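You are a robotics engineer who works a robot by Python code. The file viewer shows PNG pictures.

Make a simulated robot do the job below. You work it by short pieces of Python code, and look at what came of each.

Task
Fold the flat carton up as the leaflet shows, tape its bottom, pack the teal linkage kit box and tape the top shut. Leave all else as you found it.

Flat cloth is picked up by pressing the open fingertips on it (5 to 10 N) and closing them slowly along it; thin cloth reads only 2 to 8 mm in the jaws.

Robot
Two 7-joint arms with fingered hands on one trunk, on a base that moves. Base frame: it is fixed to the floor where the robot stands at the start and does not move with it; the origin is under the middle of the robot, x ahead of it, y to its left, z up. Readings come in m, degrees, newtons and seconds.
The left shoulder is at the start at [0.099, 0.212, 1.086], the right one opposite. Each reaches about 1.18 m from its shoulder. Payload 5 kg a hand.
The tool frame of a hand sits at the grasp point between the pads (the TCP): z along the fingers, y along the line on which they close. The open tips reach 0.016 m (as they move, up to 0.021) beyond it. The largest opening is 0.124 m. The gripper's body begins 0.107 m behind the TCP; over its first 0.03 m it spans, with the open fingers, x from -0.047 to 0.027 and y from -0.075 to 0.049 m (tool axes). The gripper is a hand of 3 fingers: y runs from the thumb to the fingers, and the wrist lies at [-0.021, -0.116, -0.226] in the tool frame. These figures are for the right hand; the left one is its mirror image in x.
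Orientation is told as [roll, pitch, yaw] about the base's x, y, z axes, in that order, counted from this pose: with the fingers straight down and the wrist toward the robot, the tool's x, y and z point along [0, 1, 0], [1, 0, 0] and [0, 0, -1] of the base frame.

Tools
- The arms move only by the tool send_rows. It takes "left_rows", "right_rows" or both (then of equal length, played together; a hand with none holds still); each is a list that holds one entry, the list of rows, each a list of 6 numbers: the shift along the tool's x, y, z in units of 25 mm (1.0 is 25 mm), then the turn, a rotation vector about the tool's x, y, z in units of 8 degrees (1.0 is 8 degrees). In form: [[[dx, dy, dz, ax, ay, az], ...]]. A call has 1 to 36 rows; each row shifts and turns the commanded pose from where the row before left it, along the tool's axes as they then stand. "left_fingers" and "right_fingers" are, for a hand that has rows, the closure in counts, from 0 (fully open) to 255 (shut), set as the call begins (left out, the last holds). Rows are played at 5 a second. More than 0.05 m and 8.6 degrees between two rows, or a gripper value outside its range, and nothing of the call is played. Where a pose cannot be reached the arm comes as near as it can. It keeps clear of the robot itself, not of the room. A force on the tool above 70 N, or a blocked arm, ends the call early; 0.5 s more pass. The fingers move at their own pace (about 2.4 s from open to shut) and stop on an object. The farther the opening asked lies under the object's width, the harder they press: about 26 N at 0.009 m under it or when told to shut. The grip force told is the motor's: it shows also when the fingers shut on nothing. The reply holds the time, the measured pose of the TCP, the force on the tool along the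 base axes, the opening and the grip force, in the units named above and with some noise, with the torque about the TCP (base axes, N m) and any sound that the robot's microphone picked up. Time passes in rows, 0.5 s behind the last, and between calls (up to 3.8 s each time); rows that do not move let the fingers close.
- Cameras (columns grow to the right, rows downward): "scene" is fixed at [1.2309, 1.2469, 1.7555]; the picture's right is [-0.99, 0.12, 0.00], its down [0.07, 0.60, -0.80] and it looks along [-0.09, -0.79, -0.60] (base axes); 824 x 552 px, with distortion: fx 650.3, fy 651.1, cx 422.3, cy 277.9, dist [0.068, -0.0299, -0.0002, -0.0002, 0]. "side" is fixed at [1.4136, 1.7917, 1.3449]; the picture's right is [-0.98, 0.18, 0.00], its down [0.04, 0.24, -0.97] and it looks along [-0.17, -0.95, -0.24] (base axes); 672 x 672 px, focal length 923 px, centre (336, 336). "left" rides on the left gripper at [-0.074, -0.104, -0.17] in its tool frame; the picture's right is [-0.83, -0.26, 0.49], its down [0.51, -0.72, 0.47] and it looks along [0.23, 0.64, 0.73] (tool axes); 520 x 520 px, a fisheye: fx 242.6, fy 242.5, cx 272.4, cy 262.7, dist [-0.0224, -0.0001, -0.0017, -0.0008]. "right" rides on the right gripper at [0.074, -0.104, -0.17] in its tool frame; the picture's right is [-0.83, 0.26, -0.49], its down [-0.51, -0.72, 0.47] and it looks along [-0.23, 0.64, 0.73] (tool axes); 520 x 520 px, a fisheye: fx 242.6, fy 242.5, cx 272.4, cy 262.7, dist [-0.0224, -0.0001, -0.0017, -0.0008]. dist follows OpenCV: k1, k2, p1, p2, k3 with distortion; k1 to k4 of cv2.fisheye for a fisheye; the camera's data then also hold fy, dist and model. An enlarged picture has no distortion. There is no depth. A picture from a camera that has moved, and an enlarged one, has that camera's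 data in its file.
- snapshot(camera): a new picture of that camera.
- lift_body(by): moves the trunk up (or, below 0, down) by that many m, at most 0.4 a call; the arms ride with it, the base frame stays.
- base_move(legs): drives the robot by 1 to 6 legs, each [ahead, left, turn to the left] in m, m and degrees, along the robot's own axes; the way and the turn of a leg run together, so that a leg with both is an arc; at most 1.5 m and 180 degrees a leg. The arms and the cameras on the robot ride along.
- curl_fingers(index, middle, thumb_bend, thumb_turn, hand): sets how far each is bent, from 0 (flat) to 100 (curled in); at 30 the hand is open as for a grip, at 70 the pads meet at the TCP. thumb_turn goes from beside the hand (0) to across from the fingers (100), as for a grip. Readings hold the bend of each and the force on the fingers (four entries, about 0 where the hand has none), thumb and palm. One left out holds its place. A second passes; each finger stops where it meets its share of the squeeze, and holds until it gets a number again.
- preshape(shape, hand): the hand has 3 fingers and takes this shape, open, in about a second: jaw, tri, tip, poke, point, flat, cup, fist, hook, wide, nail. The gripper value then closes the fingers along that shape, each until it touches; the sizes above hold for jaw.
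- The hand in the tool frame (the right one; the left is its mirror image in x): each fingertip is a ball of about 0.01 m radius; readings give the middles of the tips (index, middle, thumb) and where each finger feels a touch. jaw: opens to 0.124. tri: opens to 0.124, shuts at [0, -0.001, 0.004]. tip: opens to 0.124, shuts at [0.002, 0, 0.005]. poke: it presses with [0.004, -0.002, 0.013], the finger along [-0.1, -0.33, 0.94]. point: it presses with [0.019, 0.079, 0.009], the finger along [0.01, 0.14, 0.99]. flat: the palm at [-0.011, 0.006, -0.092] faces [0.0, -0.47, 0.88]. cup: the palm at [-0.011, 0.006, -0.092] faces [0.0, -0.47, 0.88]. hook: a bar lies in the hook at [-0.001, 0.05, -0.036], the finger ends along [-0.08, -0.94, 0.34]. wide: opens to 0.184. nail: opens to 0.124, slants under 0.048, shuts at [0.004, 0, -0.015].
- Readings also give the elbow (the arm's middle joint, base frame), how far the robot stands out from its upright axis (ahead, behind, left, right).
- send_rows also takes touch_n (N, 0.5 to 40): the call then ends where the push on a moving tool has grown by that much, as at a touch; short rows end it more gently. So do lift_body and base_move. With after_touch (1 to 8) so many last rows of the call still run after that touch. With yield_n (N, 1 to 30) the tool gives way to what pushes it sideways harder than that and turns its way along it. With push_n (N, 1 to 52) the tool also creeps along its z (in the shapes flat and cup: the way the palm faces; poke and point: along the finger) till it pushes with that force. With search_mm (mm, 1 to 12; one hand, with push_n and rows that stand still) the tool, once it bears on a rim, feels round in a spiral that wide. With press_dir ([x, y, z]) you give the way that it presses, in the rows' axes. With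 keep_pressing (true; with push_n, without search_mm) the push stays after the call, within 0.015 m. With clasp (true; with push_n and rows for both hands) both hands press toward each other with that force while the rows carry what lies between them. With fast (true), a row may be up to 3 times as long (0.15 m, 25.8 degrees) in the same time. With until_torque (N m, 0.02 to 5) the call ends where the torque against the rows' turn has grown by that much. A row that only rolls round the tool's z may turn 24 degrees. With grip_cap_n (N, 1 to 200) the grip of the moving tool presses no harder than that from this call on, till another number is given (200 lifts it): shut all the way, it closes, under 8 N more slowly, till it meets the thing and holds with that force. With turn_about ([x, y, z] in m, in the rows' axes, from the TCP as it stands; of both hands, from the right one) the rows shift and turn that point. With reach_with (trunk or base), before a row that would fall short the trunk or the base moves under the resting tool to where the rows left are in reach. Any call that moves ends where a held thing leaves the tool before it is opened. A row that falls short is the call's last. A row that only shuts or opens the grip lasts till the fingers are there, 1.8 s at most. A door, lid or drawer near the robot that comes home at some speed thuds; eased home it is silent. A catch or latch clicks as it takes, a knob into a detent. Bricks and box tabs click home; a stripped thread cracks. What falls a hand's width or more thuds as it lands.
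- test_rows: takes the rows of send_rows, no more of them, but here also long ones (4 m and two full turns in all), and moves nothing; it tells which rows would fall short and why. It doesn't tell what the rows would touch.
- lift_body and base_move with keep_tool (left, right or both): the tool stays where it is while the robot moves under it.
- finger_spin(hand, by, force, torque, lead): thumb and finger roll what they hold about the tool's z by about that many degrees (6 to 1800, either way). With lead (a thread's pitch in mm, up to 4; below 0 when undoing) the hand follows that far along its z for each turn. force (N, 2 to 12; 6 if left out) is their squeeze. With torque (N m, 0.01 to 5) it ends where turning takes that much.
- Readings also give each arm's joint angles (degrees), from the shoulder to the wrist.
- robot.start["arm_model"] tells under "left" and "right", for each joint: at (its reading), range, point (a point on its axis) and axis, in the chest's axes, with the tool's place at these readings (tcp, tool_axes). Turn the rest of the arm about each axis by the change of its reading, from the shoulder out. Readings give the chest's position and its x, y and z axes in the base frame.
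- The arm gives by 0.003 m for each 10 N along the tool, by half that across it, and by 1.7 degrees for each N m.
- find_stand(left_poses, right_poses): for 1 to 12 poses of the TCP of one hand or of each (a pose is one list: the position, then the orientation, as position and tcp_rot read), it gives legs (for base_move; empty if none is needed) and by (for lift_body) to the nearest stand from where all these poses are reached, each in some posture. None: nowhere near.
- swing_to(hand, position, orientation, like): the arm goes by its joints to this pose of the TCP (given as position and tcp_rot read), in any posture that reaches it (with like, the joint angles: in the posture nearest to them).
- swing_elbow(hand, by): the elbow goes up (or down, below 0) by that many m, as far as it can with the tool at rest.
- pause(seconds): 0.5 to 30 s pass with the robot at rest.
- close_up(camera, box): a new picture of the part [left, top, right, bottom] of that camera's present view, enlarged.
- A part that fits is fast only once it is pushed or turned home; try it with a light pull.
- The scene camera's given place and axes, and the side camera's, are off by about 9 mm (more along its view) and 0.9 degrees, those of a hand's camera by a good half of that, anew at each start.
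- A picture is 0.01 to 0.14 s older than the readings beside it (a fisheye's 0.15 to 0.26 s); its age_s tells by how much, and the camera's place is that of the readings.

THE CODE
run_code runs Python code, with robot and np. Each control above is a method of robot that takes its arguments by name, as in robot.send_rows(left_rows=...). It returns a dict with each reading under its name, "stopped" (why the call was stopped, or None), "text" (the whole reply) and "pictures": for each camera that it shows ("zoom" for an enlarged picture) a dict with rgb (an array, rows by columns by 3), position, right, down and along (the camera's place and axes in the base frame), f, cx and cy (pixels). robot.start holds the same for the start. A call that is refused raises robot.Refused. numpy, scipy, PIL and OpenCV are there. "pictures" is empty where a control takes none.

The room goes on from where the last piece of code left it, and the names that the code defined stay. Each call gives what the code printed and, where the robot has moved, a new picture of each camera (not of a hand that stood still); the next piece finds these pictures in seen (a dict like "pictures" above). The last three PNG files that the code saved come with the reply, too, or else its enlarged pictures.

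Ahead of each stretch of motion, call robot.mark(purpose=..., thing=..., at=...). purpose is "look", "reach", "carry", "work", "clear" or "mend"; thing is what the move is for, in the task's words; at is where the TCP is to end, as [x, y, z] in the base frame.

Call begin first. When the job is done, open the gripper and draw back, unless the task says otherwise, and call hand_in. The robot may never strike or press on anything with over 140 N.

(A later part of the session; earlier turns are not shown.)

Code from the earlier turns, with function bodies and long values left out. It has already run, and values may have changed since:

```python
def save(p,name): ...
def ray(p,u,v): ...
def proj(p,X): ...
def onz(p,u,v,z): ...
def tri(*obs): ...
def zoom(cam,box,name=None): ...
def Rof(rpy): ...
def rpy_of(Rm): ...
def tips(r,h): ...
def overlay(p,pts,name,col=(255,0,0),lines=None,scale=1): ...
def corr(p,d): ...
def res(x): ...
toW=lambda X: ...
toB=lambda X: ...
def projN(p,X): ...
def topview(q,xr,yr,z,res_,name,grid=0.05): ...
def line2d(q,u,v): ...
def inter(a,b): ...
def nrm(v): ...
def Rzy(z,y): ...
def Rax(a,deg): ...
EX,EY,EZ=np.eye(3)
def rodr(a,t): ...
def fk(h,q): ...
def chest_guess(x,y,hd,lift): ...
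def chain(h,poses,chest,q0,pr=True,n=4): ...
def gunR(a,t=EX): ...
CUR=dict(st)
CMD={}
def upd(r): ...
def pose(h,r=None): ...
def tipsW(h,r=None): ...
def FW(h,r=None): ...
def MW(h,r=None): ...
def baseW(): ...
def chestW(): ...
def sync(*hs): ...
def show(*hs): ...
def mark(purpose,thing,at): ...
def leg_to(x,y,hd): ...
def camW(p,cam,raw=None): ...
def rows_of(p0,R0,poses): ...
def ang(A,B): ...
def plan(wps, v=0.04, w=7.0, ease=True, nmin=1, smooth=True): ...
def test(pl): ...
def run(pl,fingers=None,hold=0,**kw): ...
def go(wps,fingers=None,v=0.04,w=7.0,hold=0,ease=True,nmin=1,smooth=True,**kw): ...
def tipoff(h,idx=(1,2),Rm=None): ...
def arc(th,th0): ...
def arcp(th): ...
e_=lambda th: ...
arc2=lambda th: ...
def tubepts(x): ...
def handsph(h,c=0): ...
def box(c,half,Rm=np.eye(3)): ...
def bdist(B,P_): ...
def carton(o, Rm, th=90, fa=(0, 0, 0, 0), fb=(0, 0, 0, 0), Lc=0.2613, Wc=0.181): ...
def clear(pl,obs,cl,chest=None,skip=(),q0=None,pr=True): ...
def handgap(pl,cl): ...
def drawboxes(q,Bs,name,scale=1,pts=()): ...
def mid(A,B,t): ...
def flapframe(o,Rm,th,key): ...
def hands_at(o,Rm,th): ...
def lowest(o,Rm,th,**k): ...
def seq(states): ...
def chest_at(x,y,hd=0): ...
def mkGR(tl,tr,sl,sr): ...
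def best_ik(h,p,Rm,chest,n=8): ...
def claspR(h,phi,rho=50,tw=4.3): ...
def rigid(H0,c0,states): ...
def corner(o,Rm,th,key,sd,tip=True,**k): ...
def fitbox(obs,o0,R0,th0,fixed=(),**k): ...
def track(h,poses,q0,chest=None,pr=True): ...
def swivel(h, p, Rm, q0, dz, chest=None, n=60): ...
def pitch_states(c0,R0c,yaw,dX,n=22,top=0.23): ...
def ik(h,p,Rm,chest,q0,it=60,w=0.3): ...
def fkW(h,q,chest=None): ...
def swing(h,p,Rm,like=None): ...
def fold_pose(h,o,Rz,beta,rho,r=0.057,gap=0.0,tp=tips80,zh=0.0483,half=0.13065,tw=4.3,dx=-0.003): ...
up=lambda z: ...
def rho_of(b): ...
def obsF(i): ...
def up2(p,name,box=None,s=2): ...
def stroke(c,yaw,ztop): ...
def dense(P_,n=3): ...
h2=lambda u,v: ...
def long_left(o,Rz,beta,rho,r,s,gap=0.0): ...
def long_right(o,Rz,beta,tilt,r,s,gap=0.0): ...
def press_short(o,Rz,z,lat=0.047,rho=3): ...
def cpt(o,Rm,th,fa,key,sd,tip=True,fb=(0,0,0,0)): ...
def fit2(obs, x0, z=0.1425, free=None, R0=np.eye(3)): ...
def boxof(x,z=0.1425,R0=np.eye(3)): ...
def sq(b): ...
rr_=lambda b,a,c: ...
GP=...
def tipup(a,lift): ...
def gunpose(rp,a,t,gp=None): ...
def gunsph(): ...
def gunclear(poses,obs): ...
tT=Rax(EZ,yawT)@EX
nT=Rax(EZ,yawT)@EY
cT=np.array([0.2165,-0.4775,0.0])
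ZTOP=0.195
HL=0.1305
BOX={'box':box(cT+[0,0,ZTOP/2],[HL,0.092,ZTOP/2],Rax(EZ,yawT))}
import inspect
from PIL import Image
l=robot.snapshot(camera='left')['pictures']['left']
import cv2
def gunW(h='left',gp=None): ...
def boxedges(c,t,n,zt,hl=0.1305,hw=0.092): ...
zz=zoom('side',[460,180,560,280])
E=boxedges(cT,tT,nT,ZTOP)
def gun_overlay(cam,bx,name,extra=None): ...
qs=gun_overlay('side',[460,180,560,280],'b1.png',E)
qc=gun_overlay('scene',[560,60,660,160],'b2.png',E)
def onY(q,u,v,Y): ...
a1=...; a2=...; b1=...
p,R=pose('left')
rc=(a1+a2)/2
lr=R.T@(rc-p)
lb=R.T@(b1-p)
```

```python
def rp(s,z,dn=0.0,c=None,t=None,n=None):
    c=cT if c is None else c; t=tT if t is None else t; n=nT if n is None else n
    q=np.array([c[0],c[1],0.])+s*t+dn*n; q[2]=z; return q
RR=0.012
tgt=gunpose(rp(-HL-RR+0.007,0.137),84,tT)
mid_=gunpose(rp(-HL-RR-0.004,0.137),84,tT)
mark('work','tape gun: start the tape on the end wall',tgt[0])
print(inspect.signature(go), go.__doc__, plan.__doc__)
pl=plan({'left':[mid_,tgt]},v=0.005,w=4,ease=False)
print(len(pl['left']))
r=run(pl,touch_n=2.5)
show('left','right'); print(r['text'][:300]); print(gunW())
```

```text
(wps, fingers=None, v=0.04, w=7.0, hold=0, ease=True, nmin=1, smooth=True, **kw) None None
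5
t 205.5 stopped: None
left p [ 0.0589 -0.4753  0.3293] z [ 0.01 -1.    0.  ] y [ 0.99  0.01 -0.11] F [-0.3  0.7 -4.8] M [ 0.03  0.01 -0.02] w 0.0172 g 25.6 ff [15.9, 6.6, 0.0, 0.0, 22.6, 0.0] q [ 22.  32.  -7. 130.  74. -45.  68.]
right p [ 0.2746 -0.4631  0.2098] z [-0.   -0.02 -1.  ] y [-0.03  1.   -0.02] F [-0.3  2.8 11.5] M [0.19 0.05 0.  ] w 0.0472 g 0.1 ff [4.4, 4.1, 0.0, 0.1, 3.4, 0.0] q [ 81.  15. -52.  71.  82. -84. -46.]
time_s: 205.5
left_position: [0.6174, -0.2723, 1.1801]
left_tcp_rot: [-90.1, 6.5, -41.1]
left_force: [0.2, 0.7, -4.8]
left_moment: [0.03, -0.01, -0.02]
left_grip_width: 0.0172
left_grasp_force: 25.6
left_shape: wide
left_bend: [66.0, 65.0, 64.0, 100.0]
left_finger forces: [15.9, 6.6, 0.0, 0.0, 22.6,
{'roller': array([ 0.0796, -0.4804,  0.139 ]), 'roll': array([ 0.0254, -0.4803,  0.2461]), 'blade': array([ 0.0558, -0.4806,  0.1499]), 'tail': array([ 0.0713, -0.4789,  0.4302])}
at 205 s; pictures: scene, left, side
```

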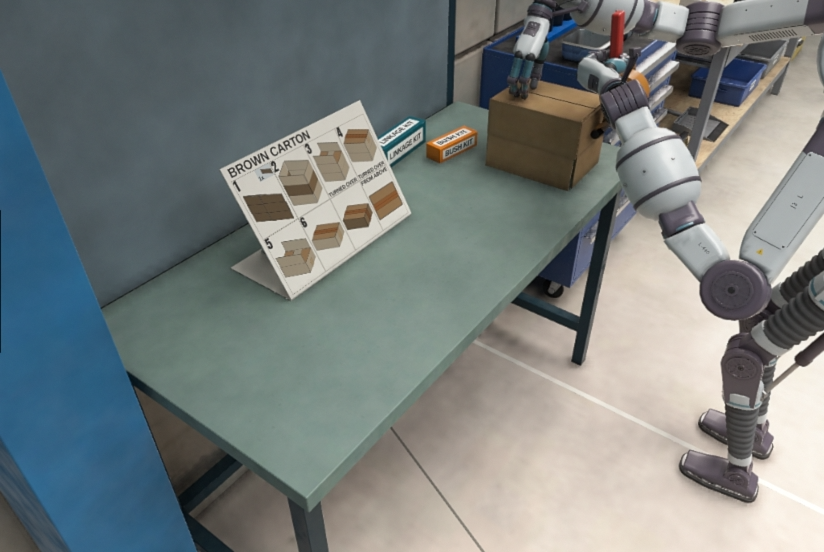

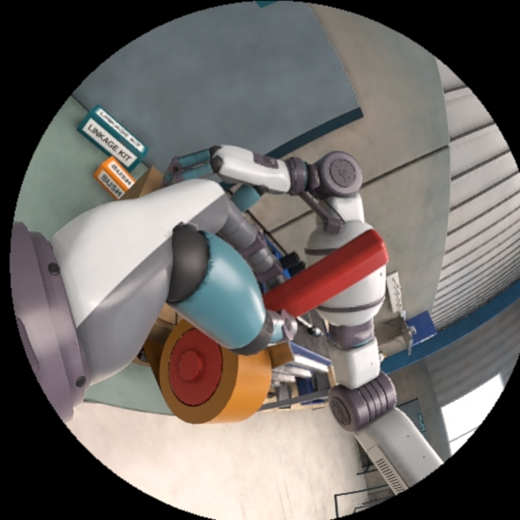

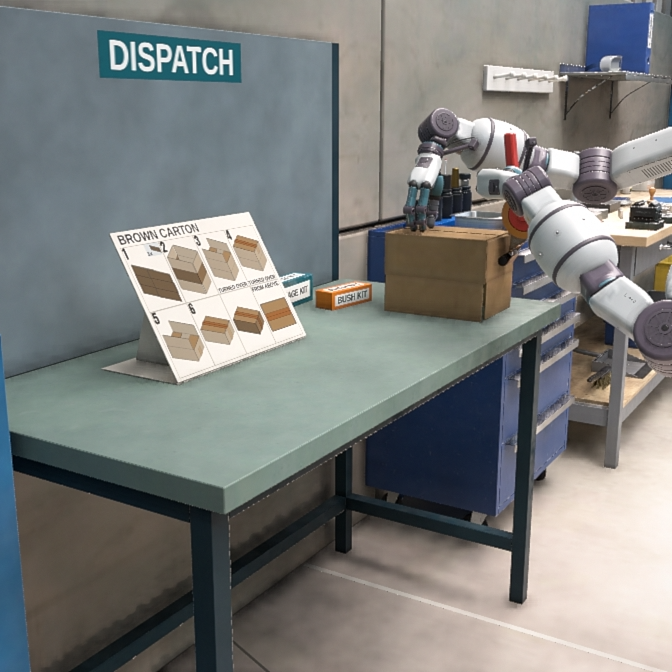

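```python
qs=gun_overlay('side',[460,180,560,280],'b1.png',E); qc=gun_overlay('scene',[560,60,660,160],'b2.png',E)
l2=robot.snapshot(camera='left')['pictures']['left']
Image.fromarray(np.hstack([l['rgb'],l2['rgb']])).save('b3.png')
print(r['text'])
```

```text
time_s: 205.5
left_position: [0.6174, -0.2723, 1.1801]
left_tcp_rot: [-90.1, 6.5, -41.1]
left_force: [0.2, 0.7, -4.8]
left_moment: [0.03, -0.01, -0.02]
left_grip_width: 0.0172
left_grasp_force: 25.6
left_shape: wide
left_bend: [66.0, 65.0, 64.0, 100.0]
left_finger forces: [15.9, 6.6, 0.0, 0.0, 22.6, 0.0]
left_fingertips: [[-0.008, 0.0172, 0.0046], [0.0162, 0.0181, 0.004], [-0.0002, -0.0193, 0.0032]]
left_touch: [[-0.0078, 0.0107, 0.0052], [0.0163, 0.0096, 0.0046], [-0.0001, -0.011, 0.0018]]
left_joint angles: [22.1, 31.5, -6.9, 129.7, 74.4, -44.9, 68.3]
left_elbow: [0.537, 0.322, 0.9357]
right_position: [0.7866, -0.4066, 1.0606]
right_tcp_rot: [0.2, 1.0, 50.0]
right_force: [1.7, 2.3, 11.5]
right_moment: [0.17, -0.09, 0.0]
right_grip_width: 0.0472
right_grasp_force: 0.1
right_shape: jaw
right_bend: [55.0, 54.0, 55.0, 100.0]
right_finger forces: [4.4, 4.1, 0.0, 0.1, 3.4, 0.0]
right_fingertips: [[0.0087, 0.033, 0.0046], [-0.0146, 0.034, 0.005], [0.0003, -0.0316, 0.0024]]
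right_touch: [[0.0129, 0.0339, 0.0161], [-0.0117, 0.0313, 0.0161], [0.005, -0.0372, 0.0159]]
right_joint angles: [80.9, 14.7, -51.8, 70.7, 81.8, -83.8, -45.6]
right_elbow: [0.3079, -0.488, 1.1639]
left joints allow a turn about the tool's z of: [220.0, -160.0]
trunk travel left (down, up): [-0.524, 0.04]
robot x, y, heading: [0.1486, 0.0496, -40.5]
stands out: [0.864, 0.26, 0.547, 0.402]
chest position: [0.1593, 0.0412, 1.3459]
chest axes: [[0.7322, -0.6268, -0.2664], [0.6503, 0.7597, -0.0001], [0.2024, -0.1731, 0.9639]]
at 205 s; pictures: b1.png, b2.png, b3.png
```

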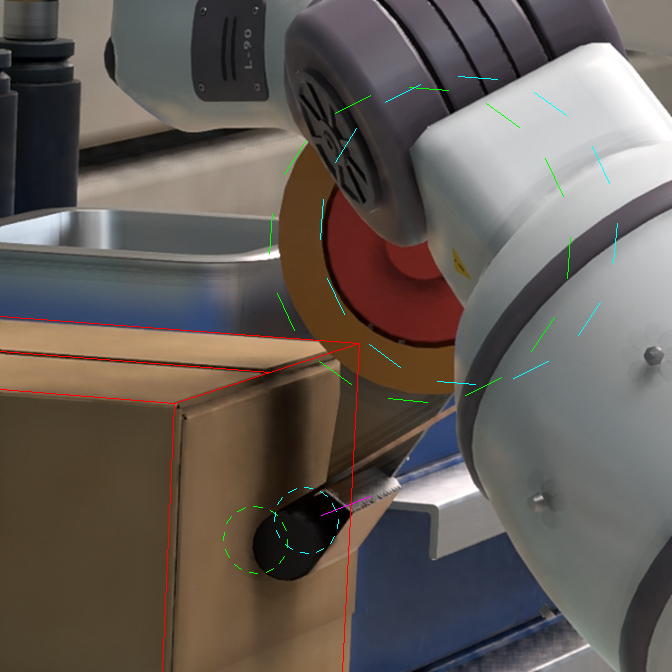

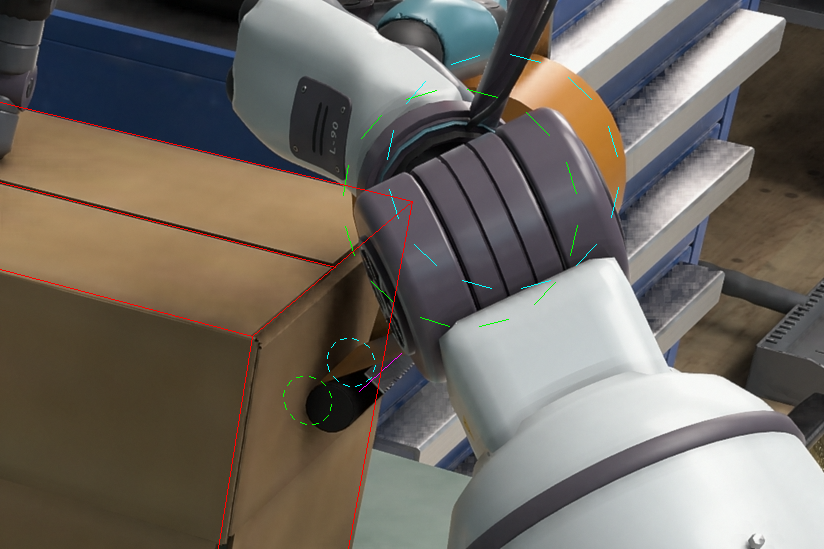

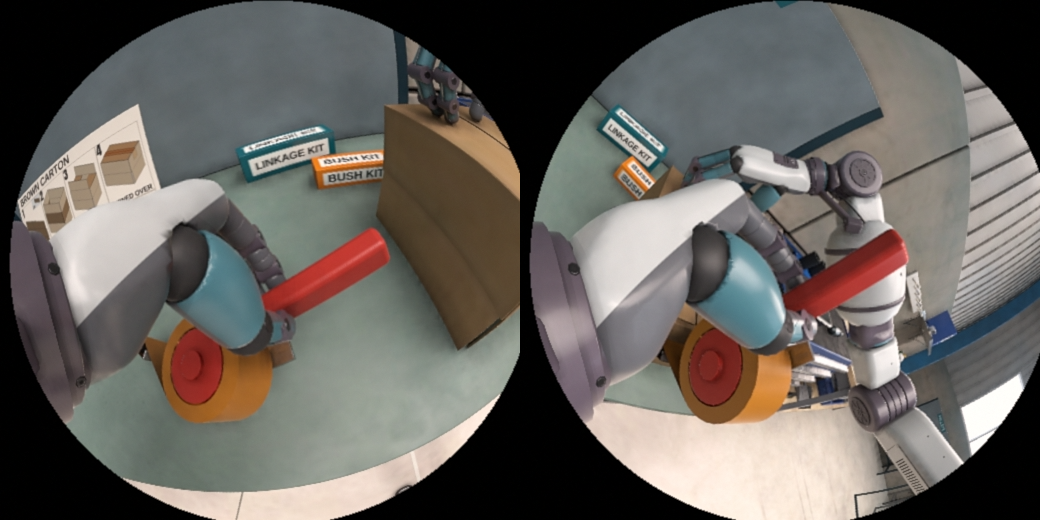

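```python
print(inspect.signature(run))
tgt=gunpose(rp(-HL-RR+0.021,0.139),84,tT)
pl=plan({'left':[tgt]},v=0.005,w=4,ease=False)
r=run(pl,hold=3)
show('left','right'); print([ (k,r[k]) for k in r if 'mean' in k or 'sound' in k or 'hear' in k]); print(gunW())
qs=gun_overlay('side',[460,180,560,280],'b1.png',E); qc=gun_overlay('scene',[560,60,660,160],'b2.png',E)
```

```text
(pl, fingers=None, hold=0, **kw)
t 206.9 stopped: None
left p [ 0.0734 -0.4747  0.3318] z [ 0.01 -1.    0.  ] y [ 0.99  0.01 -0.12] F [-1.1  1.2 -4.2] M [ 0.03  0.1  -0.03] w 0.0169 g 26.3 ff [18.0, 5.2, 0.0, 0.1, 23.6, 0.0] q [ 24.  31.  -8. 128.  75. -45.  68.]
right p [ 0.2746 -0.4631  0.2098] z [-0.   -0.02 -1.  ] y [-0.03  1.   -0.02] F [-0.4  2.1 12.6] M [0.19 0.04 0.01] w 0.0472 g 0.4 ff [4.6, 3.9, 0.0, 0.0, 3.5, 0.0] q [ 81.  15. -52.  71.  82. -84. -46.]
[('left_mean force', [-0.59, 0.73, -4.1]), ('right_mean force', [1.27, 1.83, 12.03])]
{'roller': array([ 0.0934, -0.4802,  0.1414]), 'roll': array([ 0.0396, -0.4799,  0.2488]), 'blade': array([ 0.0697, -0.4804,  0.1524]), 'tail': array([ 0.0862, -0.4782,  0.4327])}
at 207 s; pictures: scene, left, side, b1.png, b2.png
```

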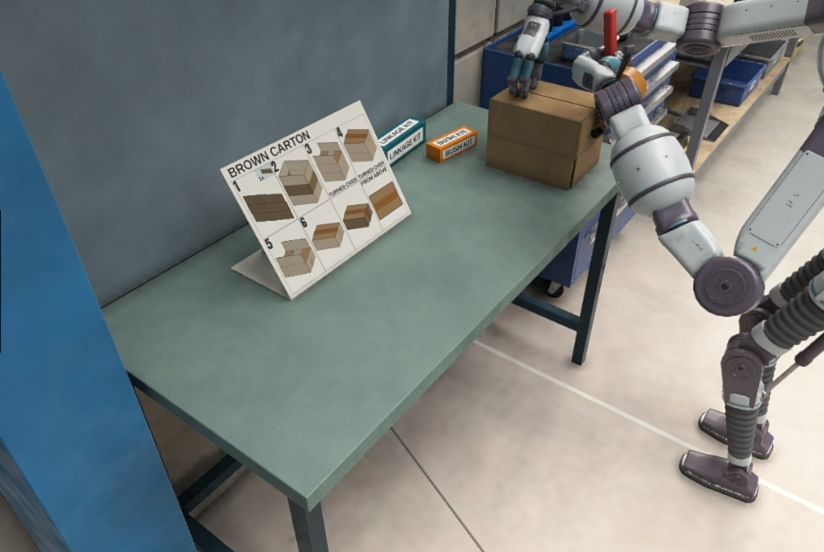

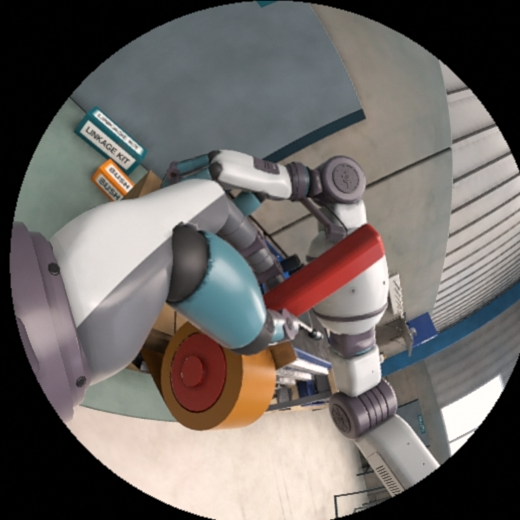

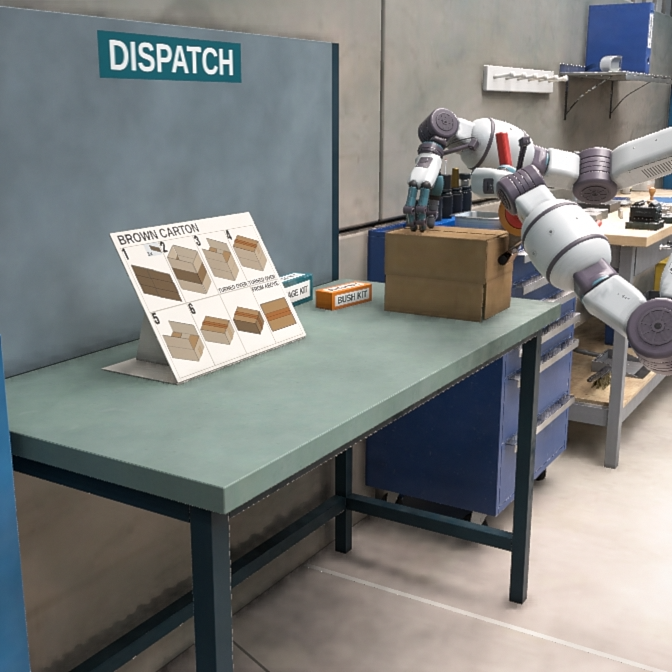

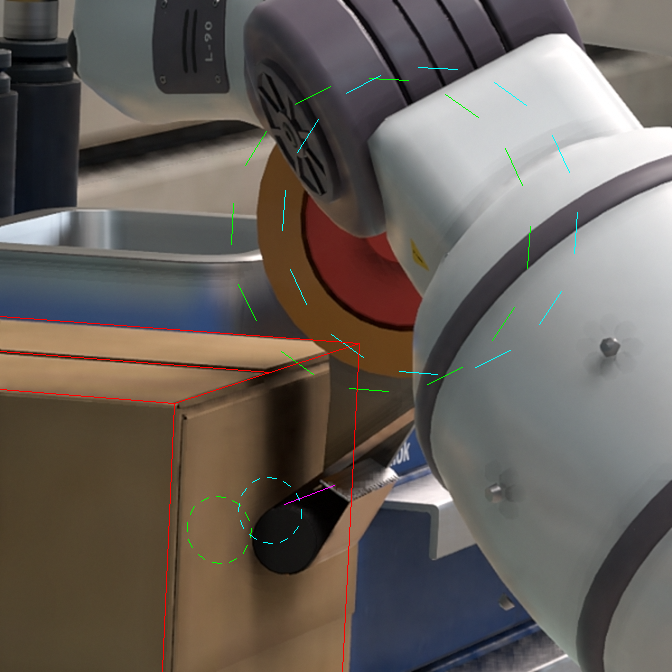

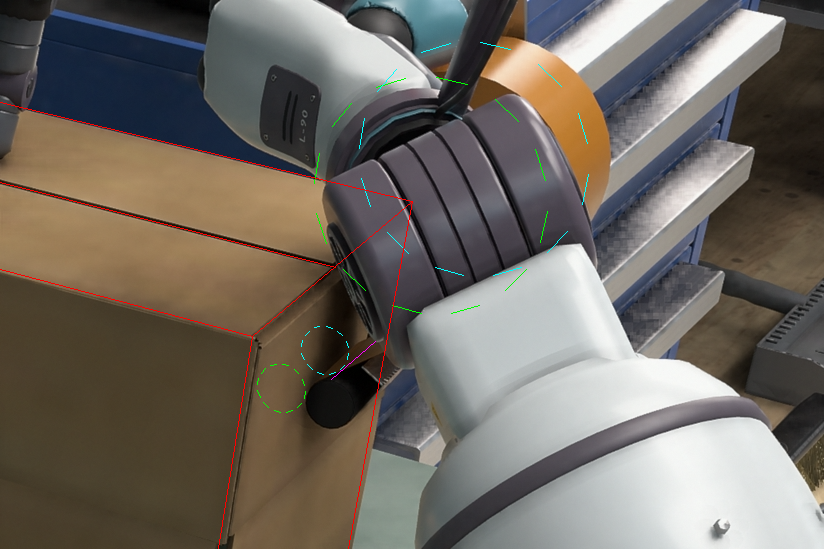

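```python
tgt=gunpose(rp(-HL-RR+0.021,0.139+0.028),84,tT)
mark('work','tape gun: roll up the end wall',tgt[0])
pl=plan({'left':[tgt]},v=0.006,w=4,ease=False)
r=run(pl,hold=3)
show('left','right'); print([ (k,r[k]) for k in r if 'mean' in k or 'sound' in k or 'hear' in k]); print(gunW())
qs=gun_overlay('side',[460,180,560,280],'b1.png',E); qc=gun_overlay('scene',[560,60,660,160],'b2.png',E)
```

```text
t 208.6 stopped: None
left p [ 0.0752 -0.4739  0.3577] z [ 0.01 -1.    0.  ] y [ 0.99  0.01 -0.12] F [-2.  -0.2 -4.8] M [ 0.    0.21 -0.03] w 0.0165 g 25.9 ff [18.2, 4.6, 0.0, 0.1, 23.8, 0.0] q [ 26.  32.  -7. 129.  73. -47.  73.]
right p [ 0.2747 -0.4632  0.2098] z [-0.   -0.02 -1.  ] y [-0.03  1.   -0.02] F [-0.1  1.6 12.4] M [0.17 0.07 0.01] w 0.0472 g 1.0 ff [4.5, 4.0, 0.1, 0.0, 3.4, 0.1] q [ 81.  15. -52.  71.  82. -84. -46.]
[('left_mean force', [-1.31, 1.08, -3.9]), ('right_mean force', [1.98, 1.51, 11.6])]
{'roller': array([ 0.0948, -0.4788,  0.1673]), 'roll': array([ 0.0412, -0.4788,  0.2747]), 'blade': array([ 0.0711, -0.479 ,  0.1783]), 'tail': array([ 0.0881, -0.4778,  0.4586])}
at 209 s; pictures: scene, left, side, b1.png, b2.png
```

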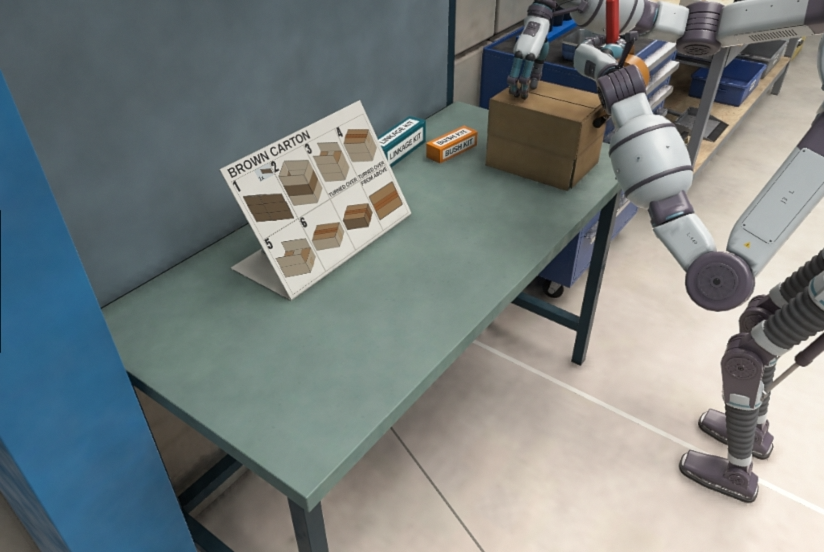

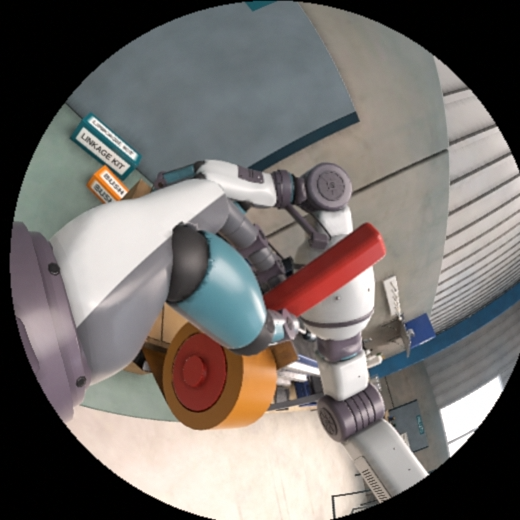

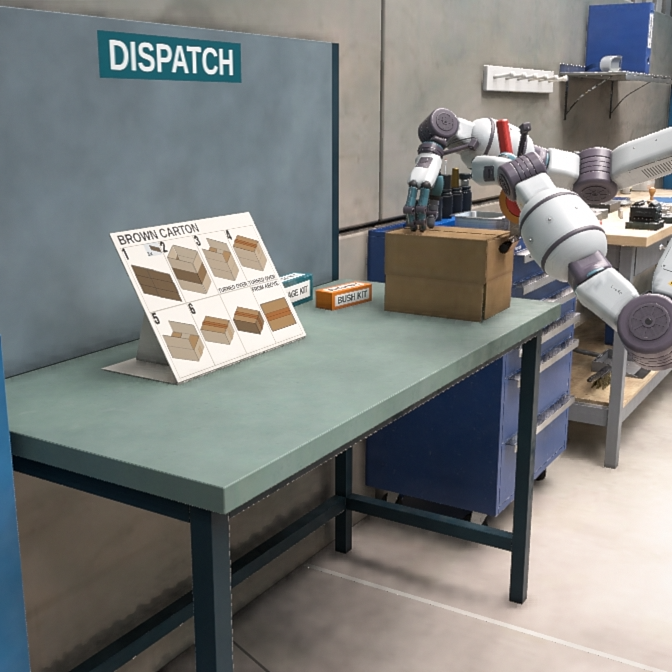

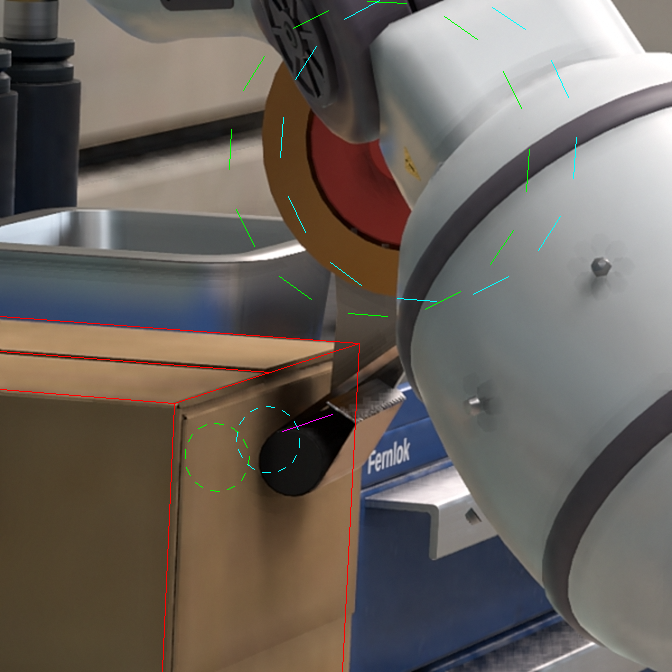

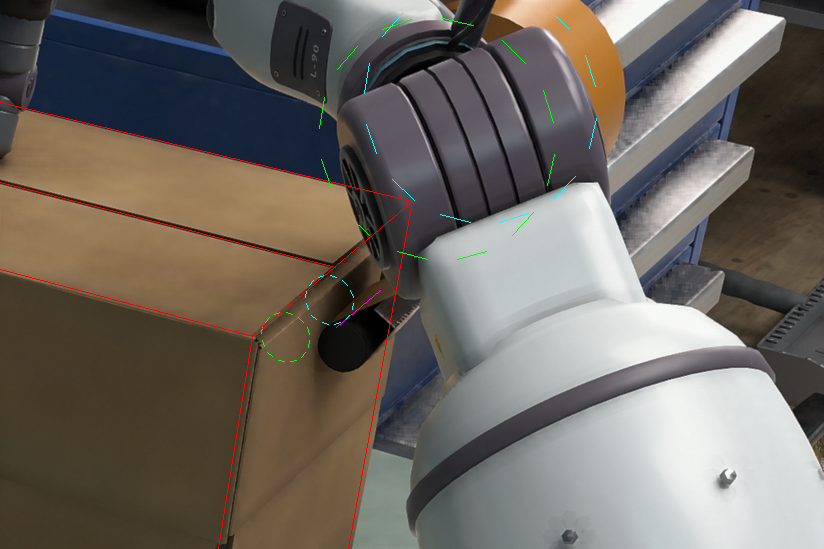

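```python
GP['roller']=np.array([0.1880,0.0370,0.005]); GP['blade']=np.array([0.1790,0.0123,0.005])   # unloaded model
q0=np.array(CUR['left_joint angles'])
for j in robot.start['arm_model']['left']['joints'] if 'joints' in robot.start['arm_model']['left'] else []: print(j['range'],end=' ')
print(robot.start['arm_model']['left'].keys())
P_=[gunpose(rp(-HL-RR-0.003,0.138),a,tT) for a in range(84,200,8)]
res=track('left',P_,q0)
print(type(res))
print(chestW())
print(BOX)
```

```text
dict_keys(['at', 'range', 'point', 'axis', 'slides', 'tcp', 'tool_axes'])
left end [  10.    4.    5.   91.  130. -106. -103.] max step 20 min|q6| 31 max err 0.000 margins [ 63.  26. 140.  10.  32.   9.  69.]
<class 'numpy.ndarray'>
(array([-0.4919, -0.5455,  0.4951]), array([[ 0.9637, -0.0191,  0.2661],
       [ 0.0183,  0.9998,  0.0052],
       [-0.2662, -0.0002,  0.9639]]))
{'box': (array([ 0.2165, -0.4775,  0.0975]), array([0.1305, 0.092 , 0.0975]), array([[ 0.9999, -0.0157,  0.    ],
       [ 0.0157,  0.9999,  0.    ],
       [ 0.    ,  0.    ,  1.    ]]))}
at 209 s; pictures: none, as the robot has not moved
```

```python
print(robot.start['arm_model']['left']['range'])
def trk(h,poses,q0,every=1,lab=None):
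    q=np.array(q0,float); out=[]
    for i,P in enumerate(poses):
        q=track(h,[P],q,pr=False); q=np.array(q); q=q[-1] if q.ndim==2 else q
        out.append(q)
        if i%every==0: print(lab[i] if lab else i, np.round(q))
    return out
As=list(range(84,200,8))
Q=trk('left',P_,q0,lab=As)
pl=plan({'left':[gunpose(rp(-HL-RR-0.003,0.138),a,tT) for a in (110,140,172)]},v=0.035,w=7)
print(len(pl['left'])); print(test(pl))
```

```text
[[-66.0, 170.0], [-23.0, 147.0], [-147.0, 147.0], [2.0, 144.0], [-164.0, 164.0], [-115.0, 115.0], [-172.0, 172.0]]
84 [ 21.  32.  -7. 131.  74. -44.  68.]
92 [ 16.  32.  -6. 132.  78. -39.  57.]
100 [ 12.  32.  -6. 133.  85. -33.  41.]
108 [  7.  30.  -4. 134.  96. -31.  21.]
116 [  3.  25.  -2. 133. 106. -35.   2.]
124 [  0.  19.   1. 131. 114. -42. -14.]
132 [ -2.  14.   3. 128. 119. -50. -28.]
140 [ -3.  10.   4. 125. 123. -58. -40.]
148 [ -3.   7.   5. 121. 127. -65. -50.]
156 [ -2.   5.   6. 117. 129. -73. -60.]
164 [ -1.   4.   6. 112. 131. -80. -69.]
172 [  1.   4.   6. 107. 131. -87. -78.]
180 [  4.   3.   6. 102. 132. -94. -86.]
188 [   7.    3.    6.   97.  131. -100.  -95.]
196 [  10.    4.    5.   91.  130. -106. -103.]
15
15 rows: every row is in reach
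True
at 209 s; pictures: scene, side
```

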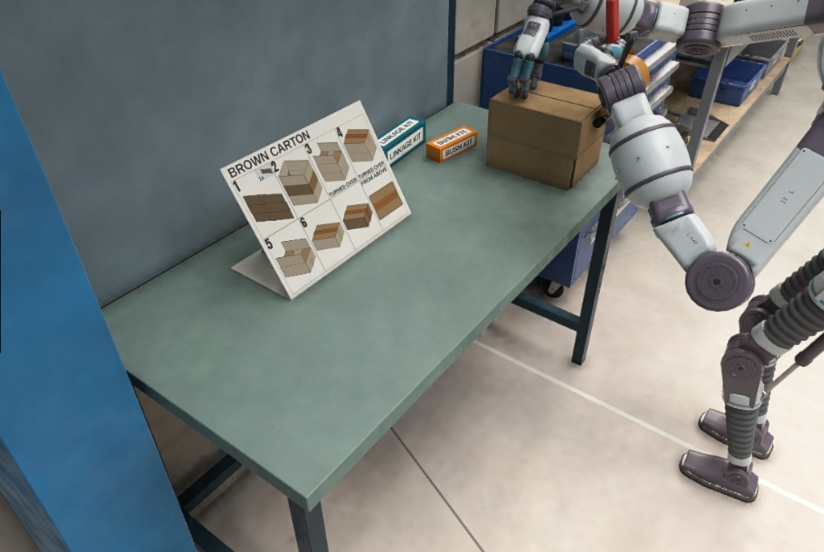

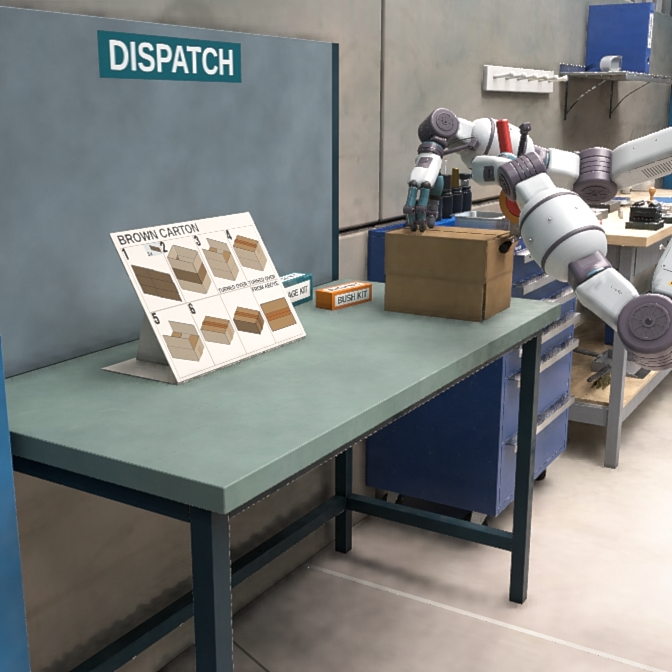

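```python
TABLE={'table':(np.array([0.327,0,-0.025]),np.array([0.327,0.70,0.025]),np.eye(3))}
wps=[gunpose(rp(-HL-RR-0.008,z),a,tT) for a,z in ((100,0.158),(125,0.152),(150,0.154),(172,0.157))]
pl=plan({'left':wps},v=0.035,w=7)
print(len(pl['left']),test(pl))
try:
    print(clear(pl,{**BOX,**TABLE},{'left':200}))
except Exception as e: print('err',e)
print(gunclear(pl['left'],{**BOX,**TABLE}))
```

```text
15 rows: every row is in reach
15 True
left [((0.073, 14, 39), 'table'), ((0.125, 2, 16), 'box')] margin (8, 0.0, 3) maxerr 0.0 [  1.   4.   6. 110. 131. -86. -76.]
{'left': array([  0.7019,   3.5827,   6.4606, 110.2271, 131.4796, -85.7226, -75.8322])}
gun [((-0.011, 0, 0), 'box'), ((0.065, 14, 24), 'table')]
None
at 209 s; pictures: scene, side
```

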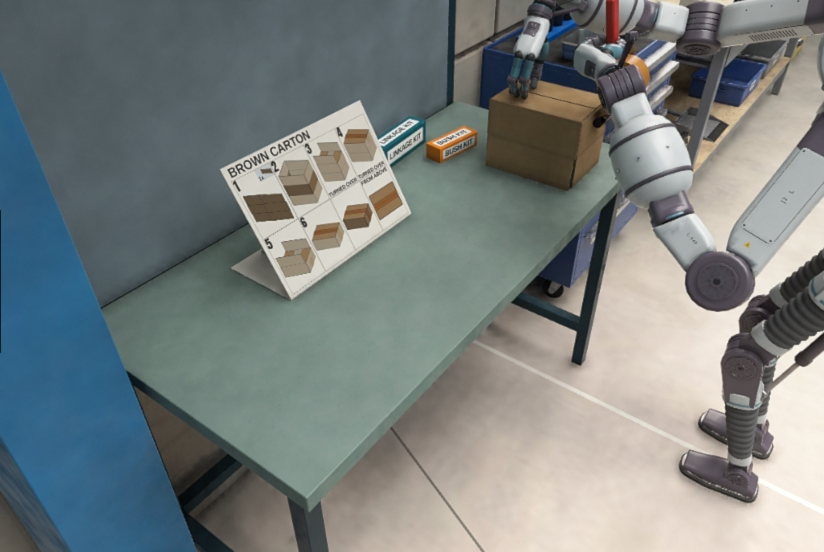

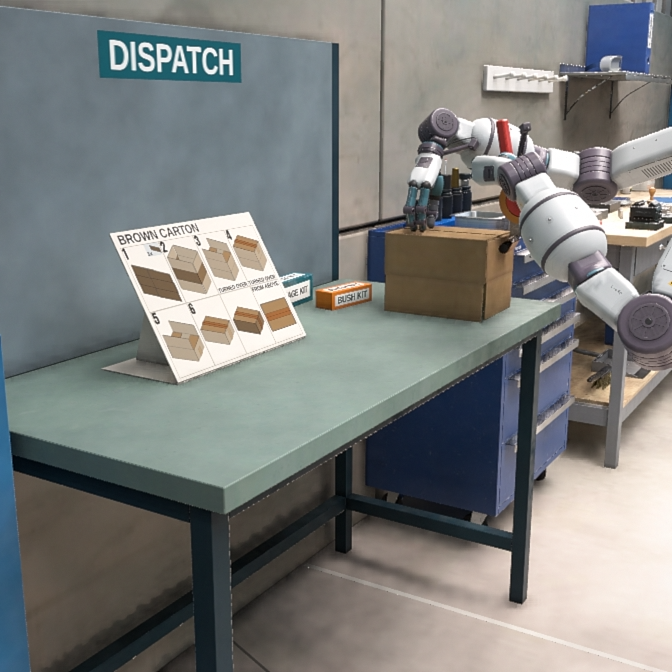

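```python
mark('mend','tape gun: tape did not take hold, point it square at the end wall',wps[-1][0])
r=run(pl,hold=2)
show('left','right'); print([ (k,r[k]) for k in r if 'mean' in k or 'sound' in k or 'hear' in k]); print(gunW())
qs=gun_overlay('side',[470,190,600,320],'b1.png',E); qc=gun_overlay('scene',[560,70,690,200],'b2.png',E)
```

```text
t 212.3 stopped: None
left p [-0.1264 -0.4755  0.1505] z [ 0.01 -1.    0.  ] y [0.16 0.   0.99] F [ 0.3 -0.  -4.1] M [0.05 0.29 0.04] w 0.0167 g 25.8 ff [18.4, 3.0, 0.1, 0.1, 25.5, 0.1] q [  0.  12.   0. 111. 138. -79. -81.]
right p [ 0.2748 -0.4631  0.2098] z [-0.   -0.02 -1.  ] y [-0.03  1.   -0.02] F [-1.1  3.  11.3] M [0.16 0.03 0.01] w 0.0474 g 0.4 ff [4.4, 4.2, 0.0, 0.0, 3.5, 0.1] q [ 81.  15. -52.  71.  82. -84. -45.]
[('left_mean force', [0.02, 0.17, -4.27]), ('right_mean force', [1.44, 2.08, 12.04])]
{'roller': array([ 0.0651, -0.4793,  0.1573]), 'roll': array([-0.0448, -0.4795,  0.1132]), 'blade': array([ 0.0524, -0.4794,  0.1343]), 'tail': array([-0.2267, -0.4801,  0.1674])}
at 212 s; pictures: scene, left, side, b1.png, b2.png
```

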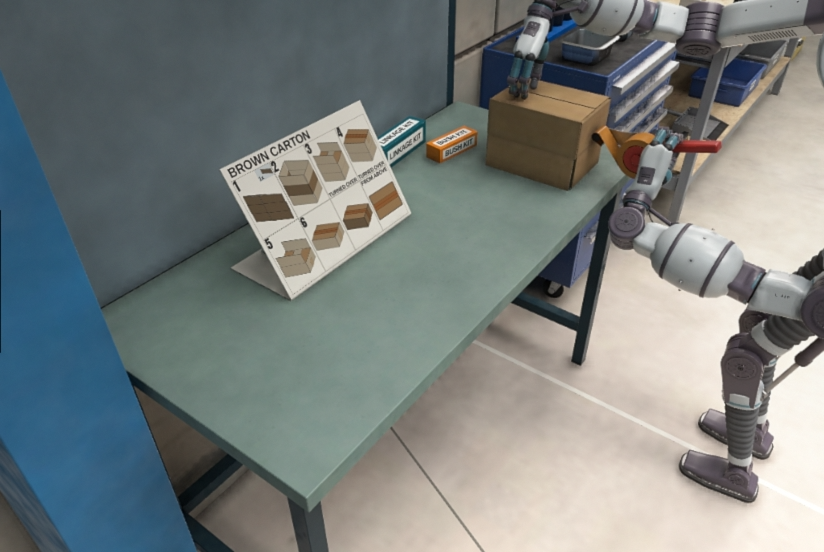

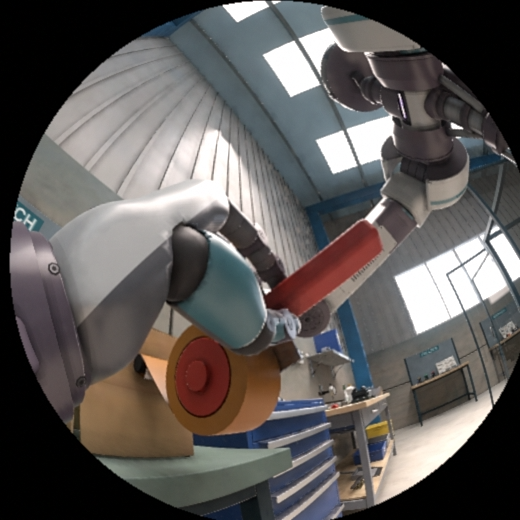

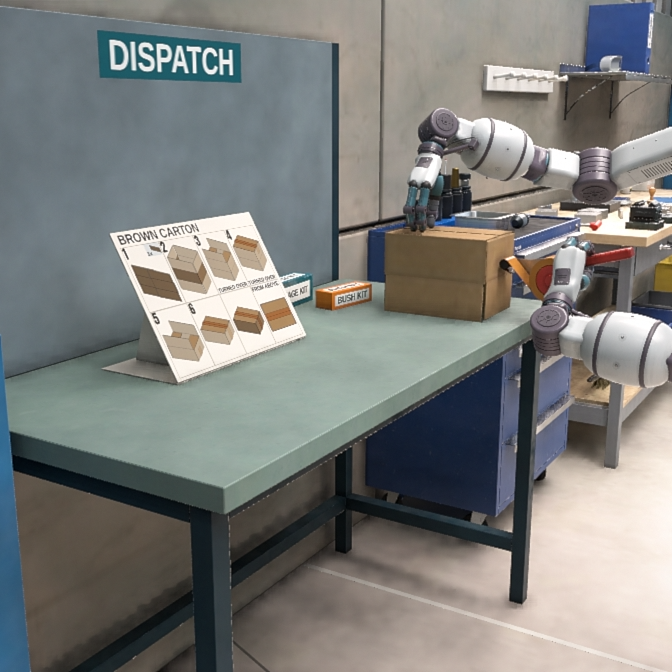

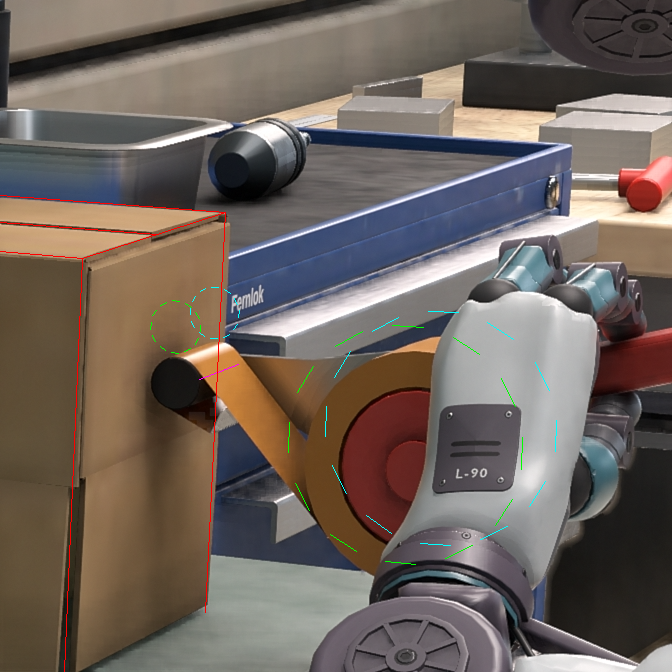

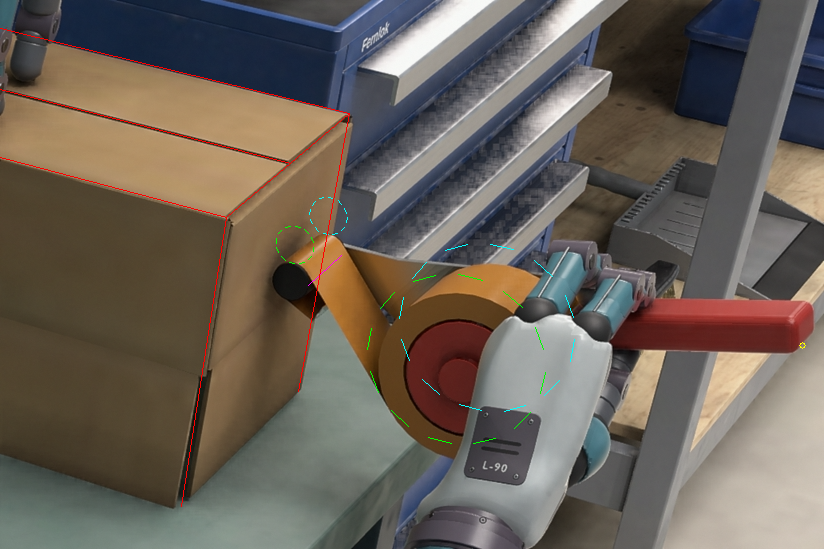

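```python
def roller_from(qs,uv,qc=None,uv2=None,Y=None):
    p,R=pose('left'); Yf=(p+R@np.array([0.188,0.03,0.005-0.0245]))[1] if Y is None else Y
    a=onY(qs,*uv,Yf)
    if qc is not None: 
        b=onY(qc,*uv2,Yf); print('side',a,'scene',b); a=(a+b)/2
    loc=R.T@(a-p); th=np.degrees(np.arctan2(loc[1],loc[0])-np.arctan2(GP['roller'][1],GP['roller'][0]))
    print('roller',a,'local',loc,'len %.4f'%np.hypot(*loc[:2]),'deflection %.1f'%th, "a' %.1f"%(np.degrees(np.arctan2(p[2]-a[2],p[0]-a[0]))%360))
    return a
roller_from(qs,(177,381),qc,(291,281))
def gp_def(th,L=None):
    Rz_=Rax(EZ,th) if True else None
    g={k:Rz_@v for k,v in GP.items()}
    if L: g['roller'][:2]*=L/np.hypot(*g['roller'][:2])
    return g
print(gp_def(-8))
g8=gp_def(-8)
print(gunpose(rp(-HL-RR-0.008,0.131),172,tT,g8), CMD['left'][0])
```

```text
side [ 0.0632 -0.4548  0.1324] scene [ 0.0634 -0.4548  0.1334]
roller [ 0.0633 -0.4548  0.1329] local [ 0.1901  0.0127 -0.0195] len 0.1906 deflection -7.3 a' 174.7
{'roller': array([0.1913, 0.0105, 0.005 ]), 'roll': array([ 0.0822, -0.0357,  0.0045]), 'blade': array([ 0.179 , -0.0127,  0.005 ]), 'tail': array([-0.1006,  0.015 ,  0.0039])}
Traceback (most recent call last):
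  File "code104", line 17, in <module>
    print(gunpose(rp(-HL-RR-0.008,0.131),172,tT,g8), CMD['left'][0])
          ~~~~~~~^^^^^^^^^^^^^^^^^^^^^^^^^^^^^^^^^^
  File "code88", line 3, in gunpose
    Rm,u,v=gunR(a,t); return np.array(rp)-Rm@(GP['roller'] if gp is None else gp),Rm
                                          ~~^^~~~~~~~~~~~~~~~~~~~~~~~~~~~~~~~~~~~
ValueError: matmul: Input operand 1 does not have enough dimensions (has 0, gufunc core with signature (n?,k),(k,m?)->(n?,m?) requires 1)
at 212 s; pictures: none, as the robot has not moved
```

```python
g8=gp_def(-7.3,0.1906)
w1=gunpose(rp(-HL-RR-0.007,0.136),177,tT,g8['roller']); w2=gunpose(rp(-HL-RR+0.010,0.136),177,tT,g8['roller'])
pl=plan({'left':[w1]},v=0.01,w=4,ease=False)
n0=len(pl['left'])
pl['left']+= [(w1[0]+(w2[0]-w1[0])*k/11,w1[1]) for k in range(1,12)]
mark('work','tape gun: press the tape end onto the end wall',w2[0])
r=run(pl,touch_n=4)
show('left','right'); print([ (k,r[k]) for k in r if 'mean' in k or 'sound' in k or 'hear' in k or 'stopped' in k]); print(gunW(gp=g8))
GPbak=GP
qs=gun_overlay('side',[480,230,550,300],'b1.png',E); qc=gun_overlay('scene',[570,105,640,175],'b2.png',E)
```

```text
STOPPED stopped in row 5 (left hand): the force on the tool changed by as much as was asked; the commanded pose now lies on the row's line, as far along as the tool got
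t 213.9 stopped: stopped in row 5 (left hand): the force on the tool changed by as much as was asked; the commanded pose now lies on the row's line, as far along as the tool got
left p [-0.1239 -0.4752  0.1368] z [ 0.01 -1.    0.  ] y [0.07 0.   1.  ] F [-1.5 -0.3 -4.7] M [0.05 0.35 0.  ] w 0.0167 g 26.6 ff [18.5, 3.3, 0.0, 0.0, 26.2, 0.0] q [  2.  12.  -0. 108. 138. -83. -85.]
right p [ 0.276  -0.463   0.2115] z [ 0.   -0.02 -1.  ] y [-0.03  1.   -0.02] F [0.1 1.3 5.9] M [ 0.05 -0.02  0.  ] w 0.0474 g 0.8 ff [0.6, 3.4, 0.0, 0.1, 2.8, 0.0] q [ 81.  15. -52.  71.  82. -84. -45.]
[('stopped', "stopped in row 5 (left hand): the force on the tool changed by as much as was asked; the commanded pose now lies on the row's line, as far along as the tool got"), ('stopped in row 5 (left hand)', "the force on the tool changed by as much as was asked; the commanded pose now lies on the row's line, as far along as the tool got")]
{'roller': array([ 0.0668, -0.4786,  0.1356]), 'roll': array([-0.0439, -0.4791,  0.0961]), 'blade': array([ 0.054 , -0.4787,  0.1131]), 'tail': array([-0.2233, -0.4799,  0.1579])}
at 214 s; pictures: scene, right, left, side, b1.png, b2.png
```

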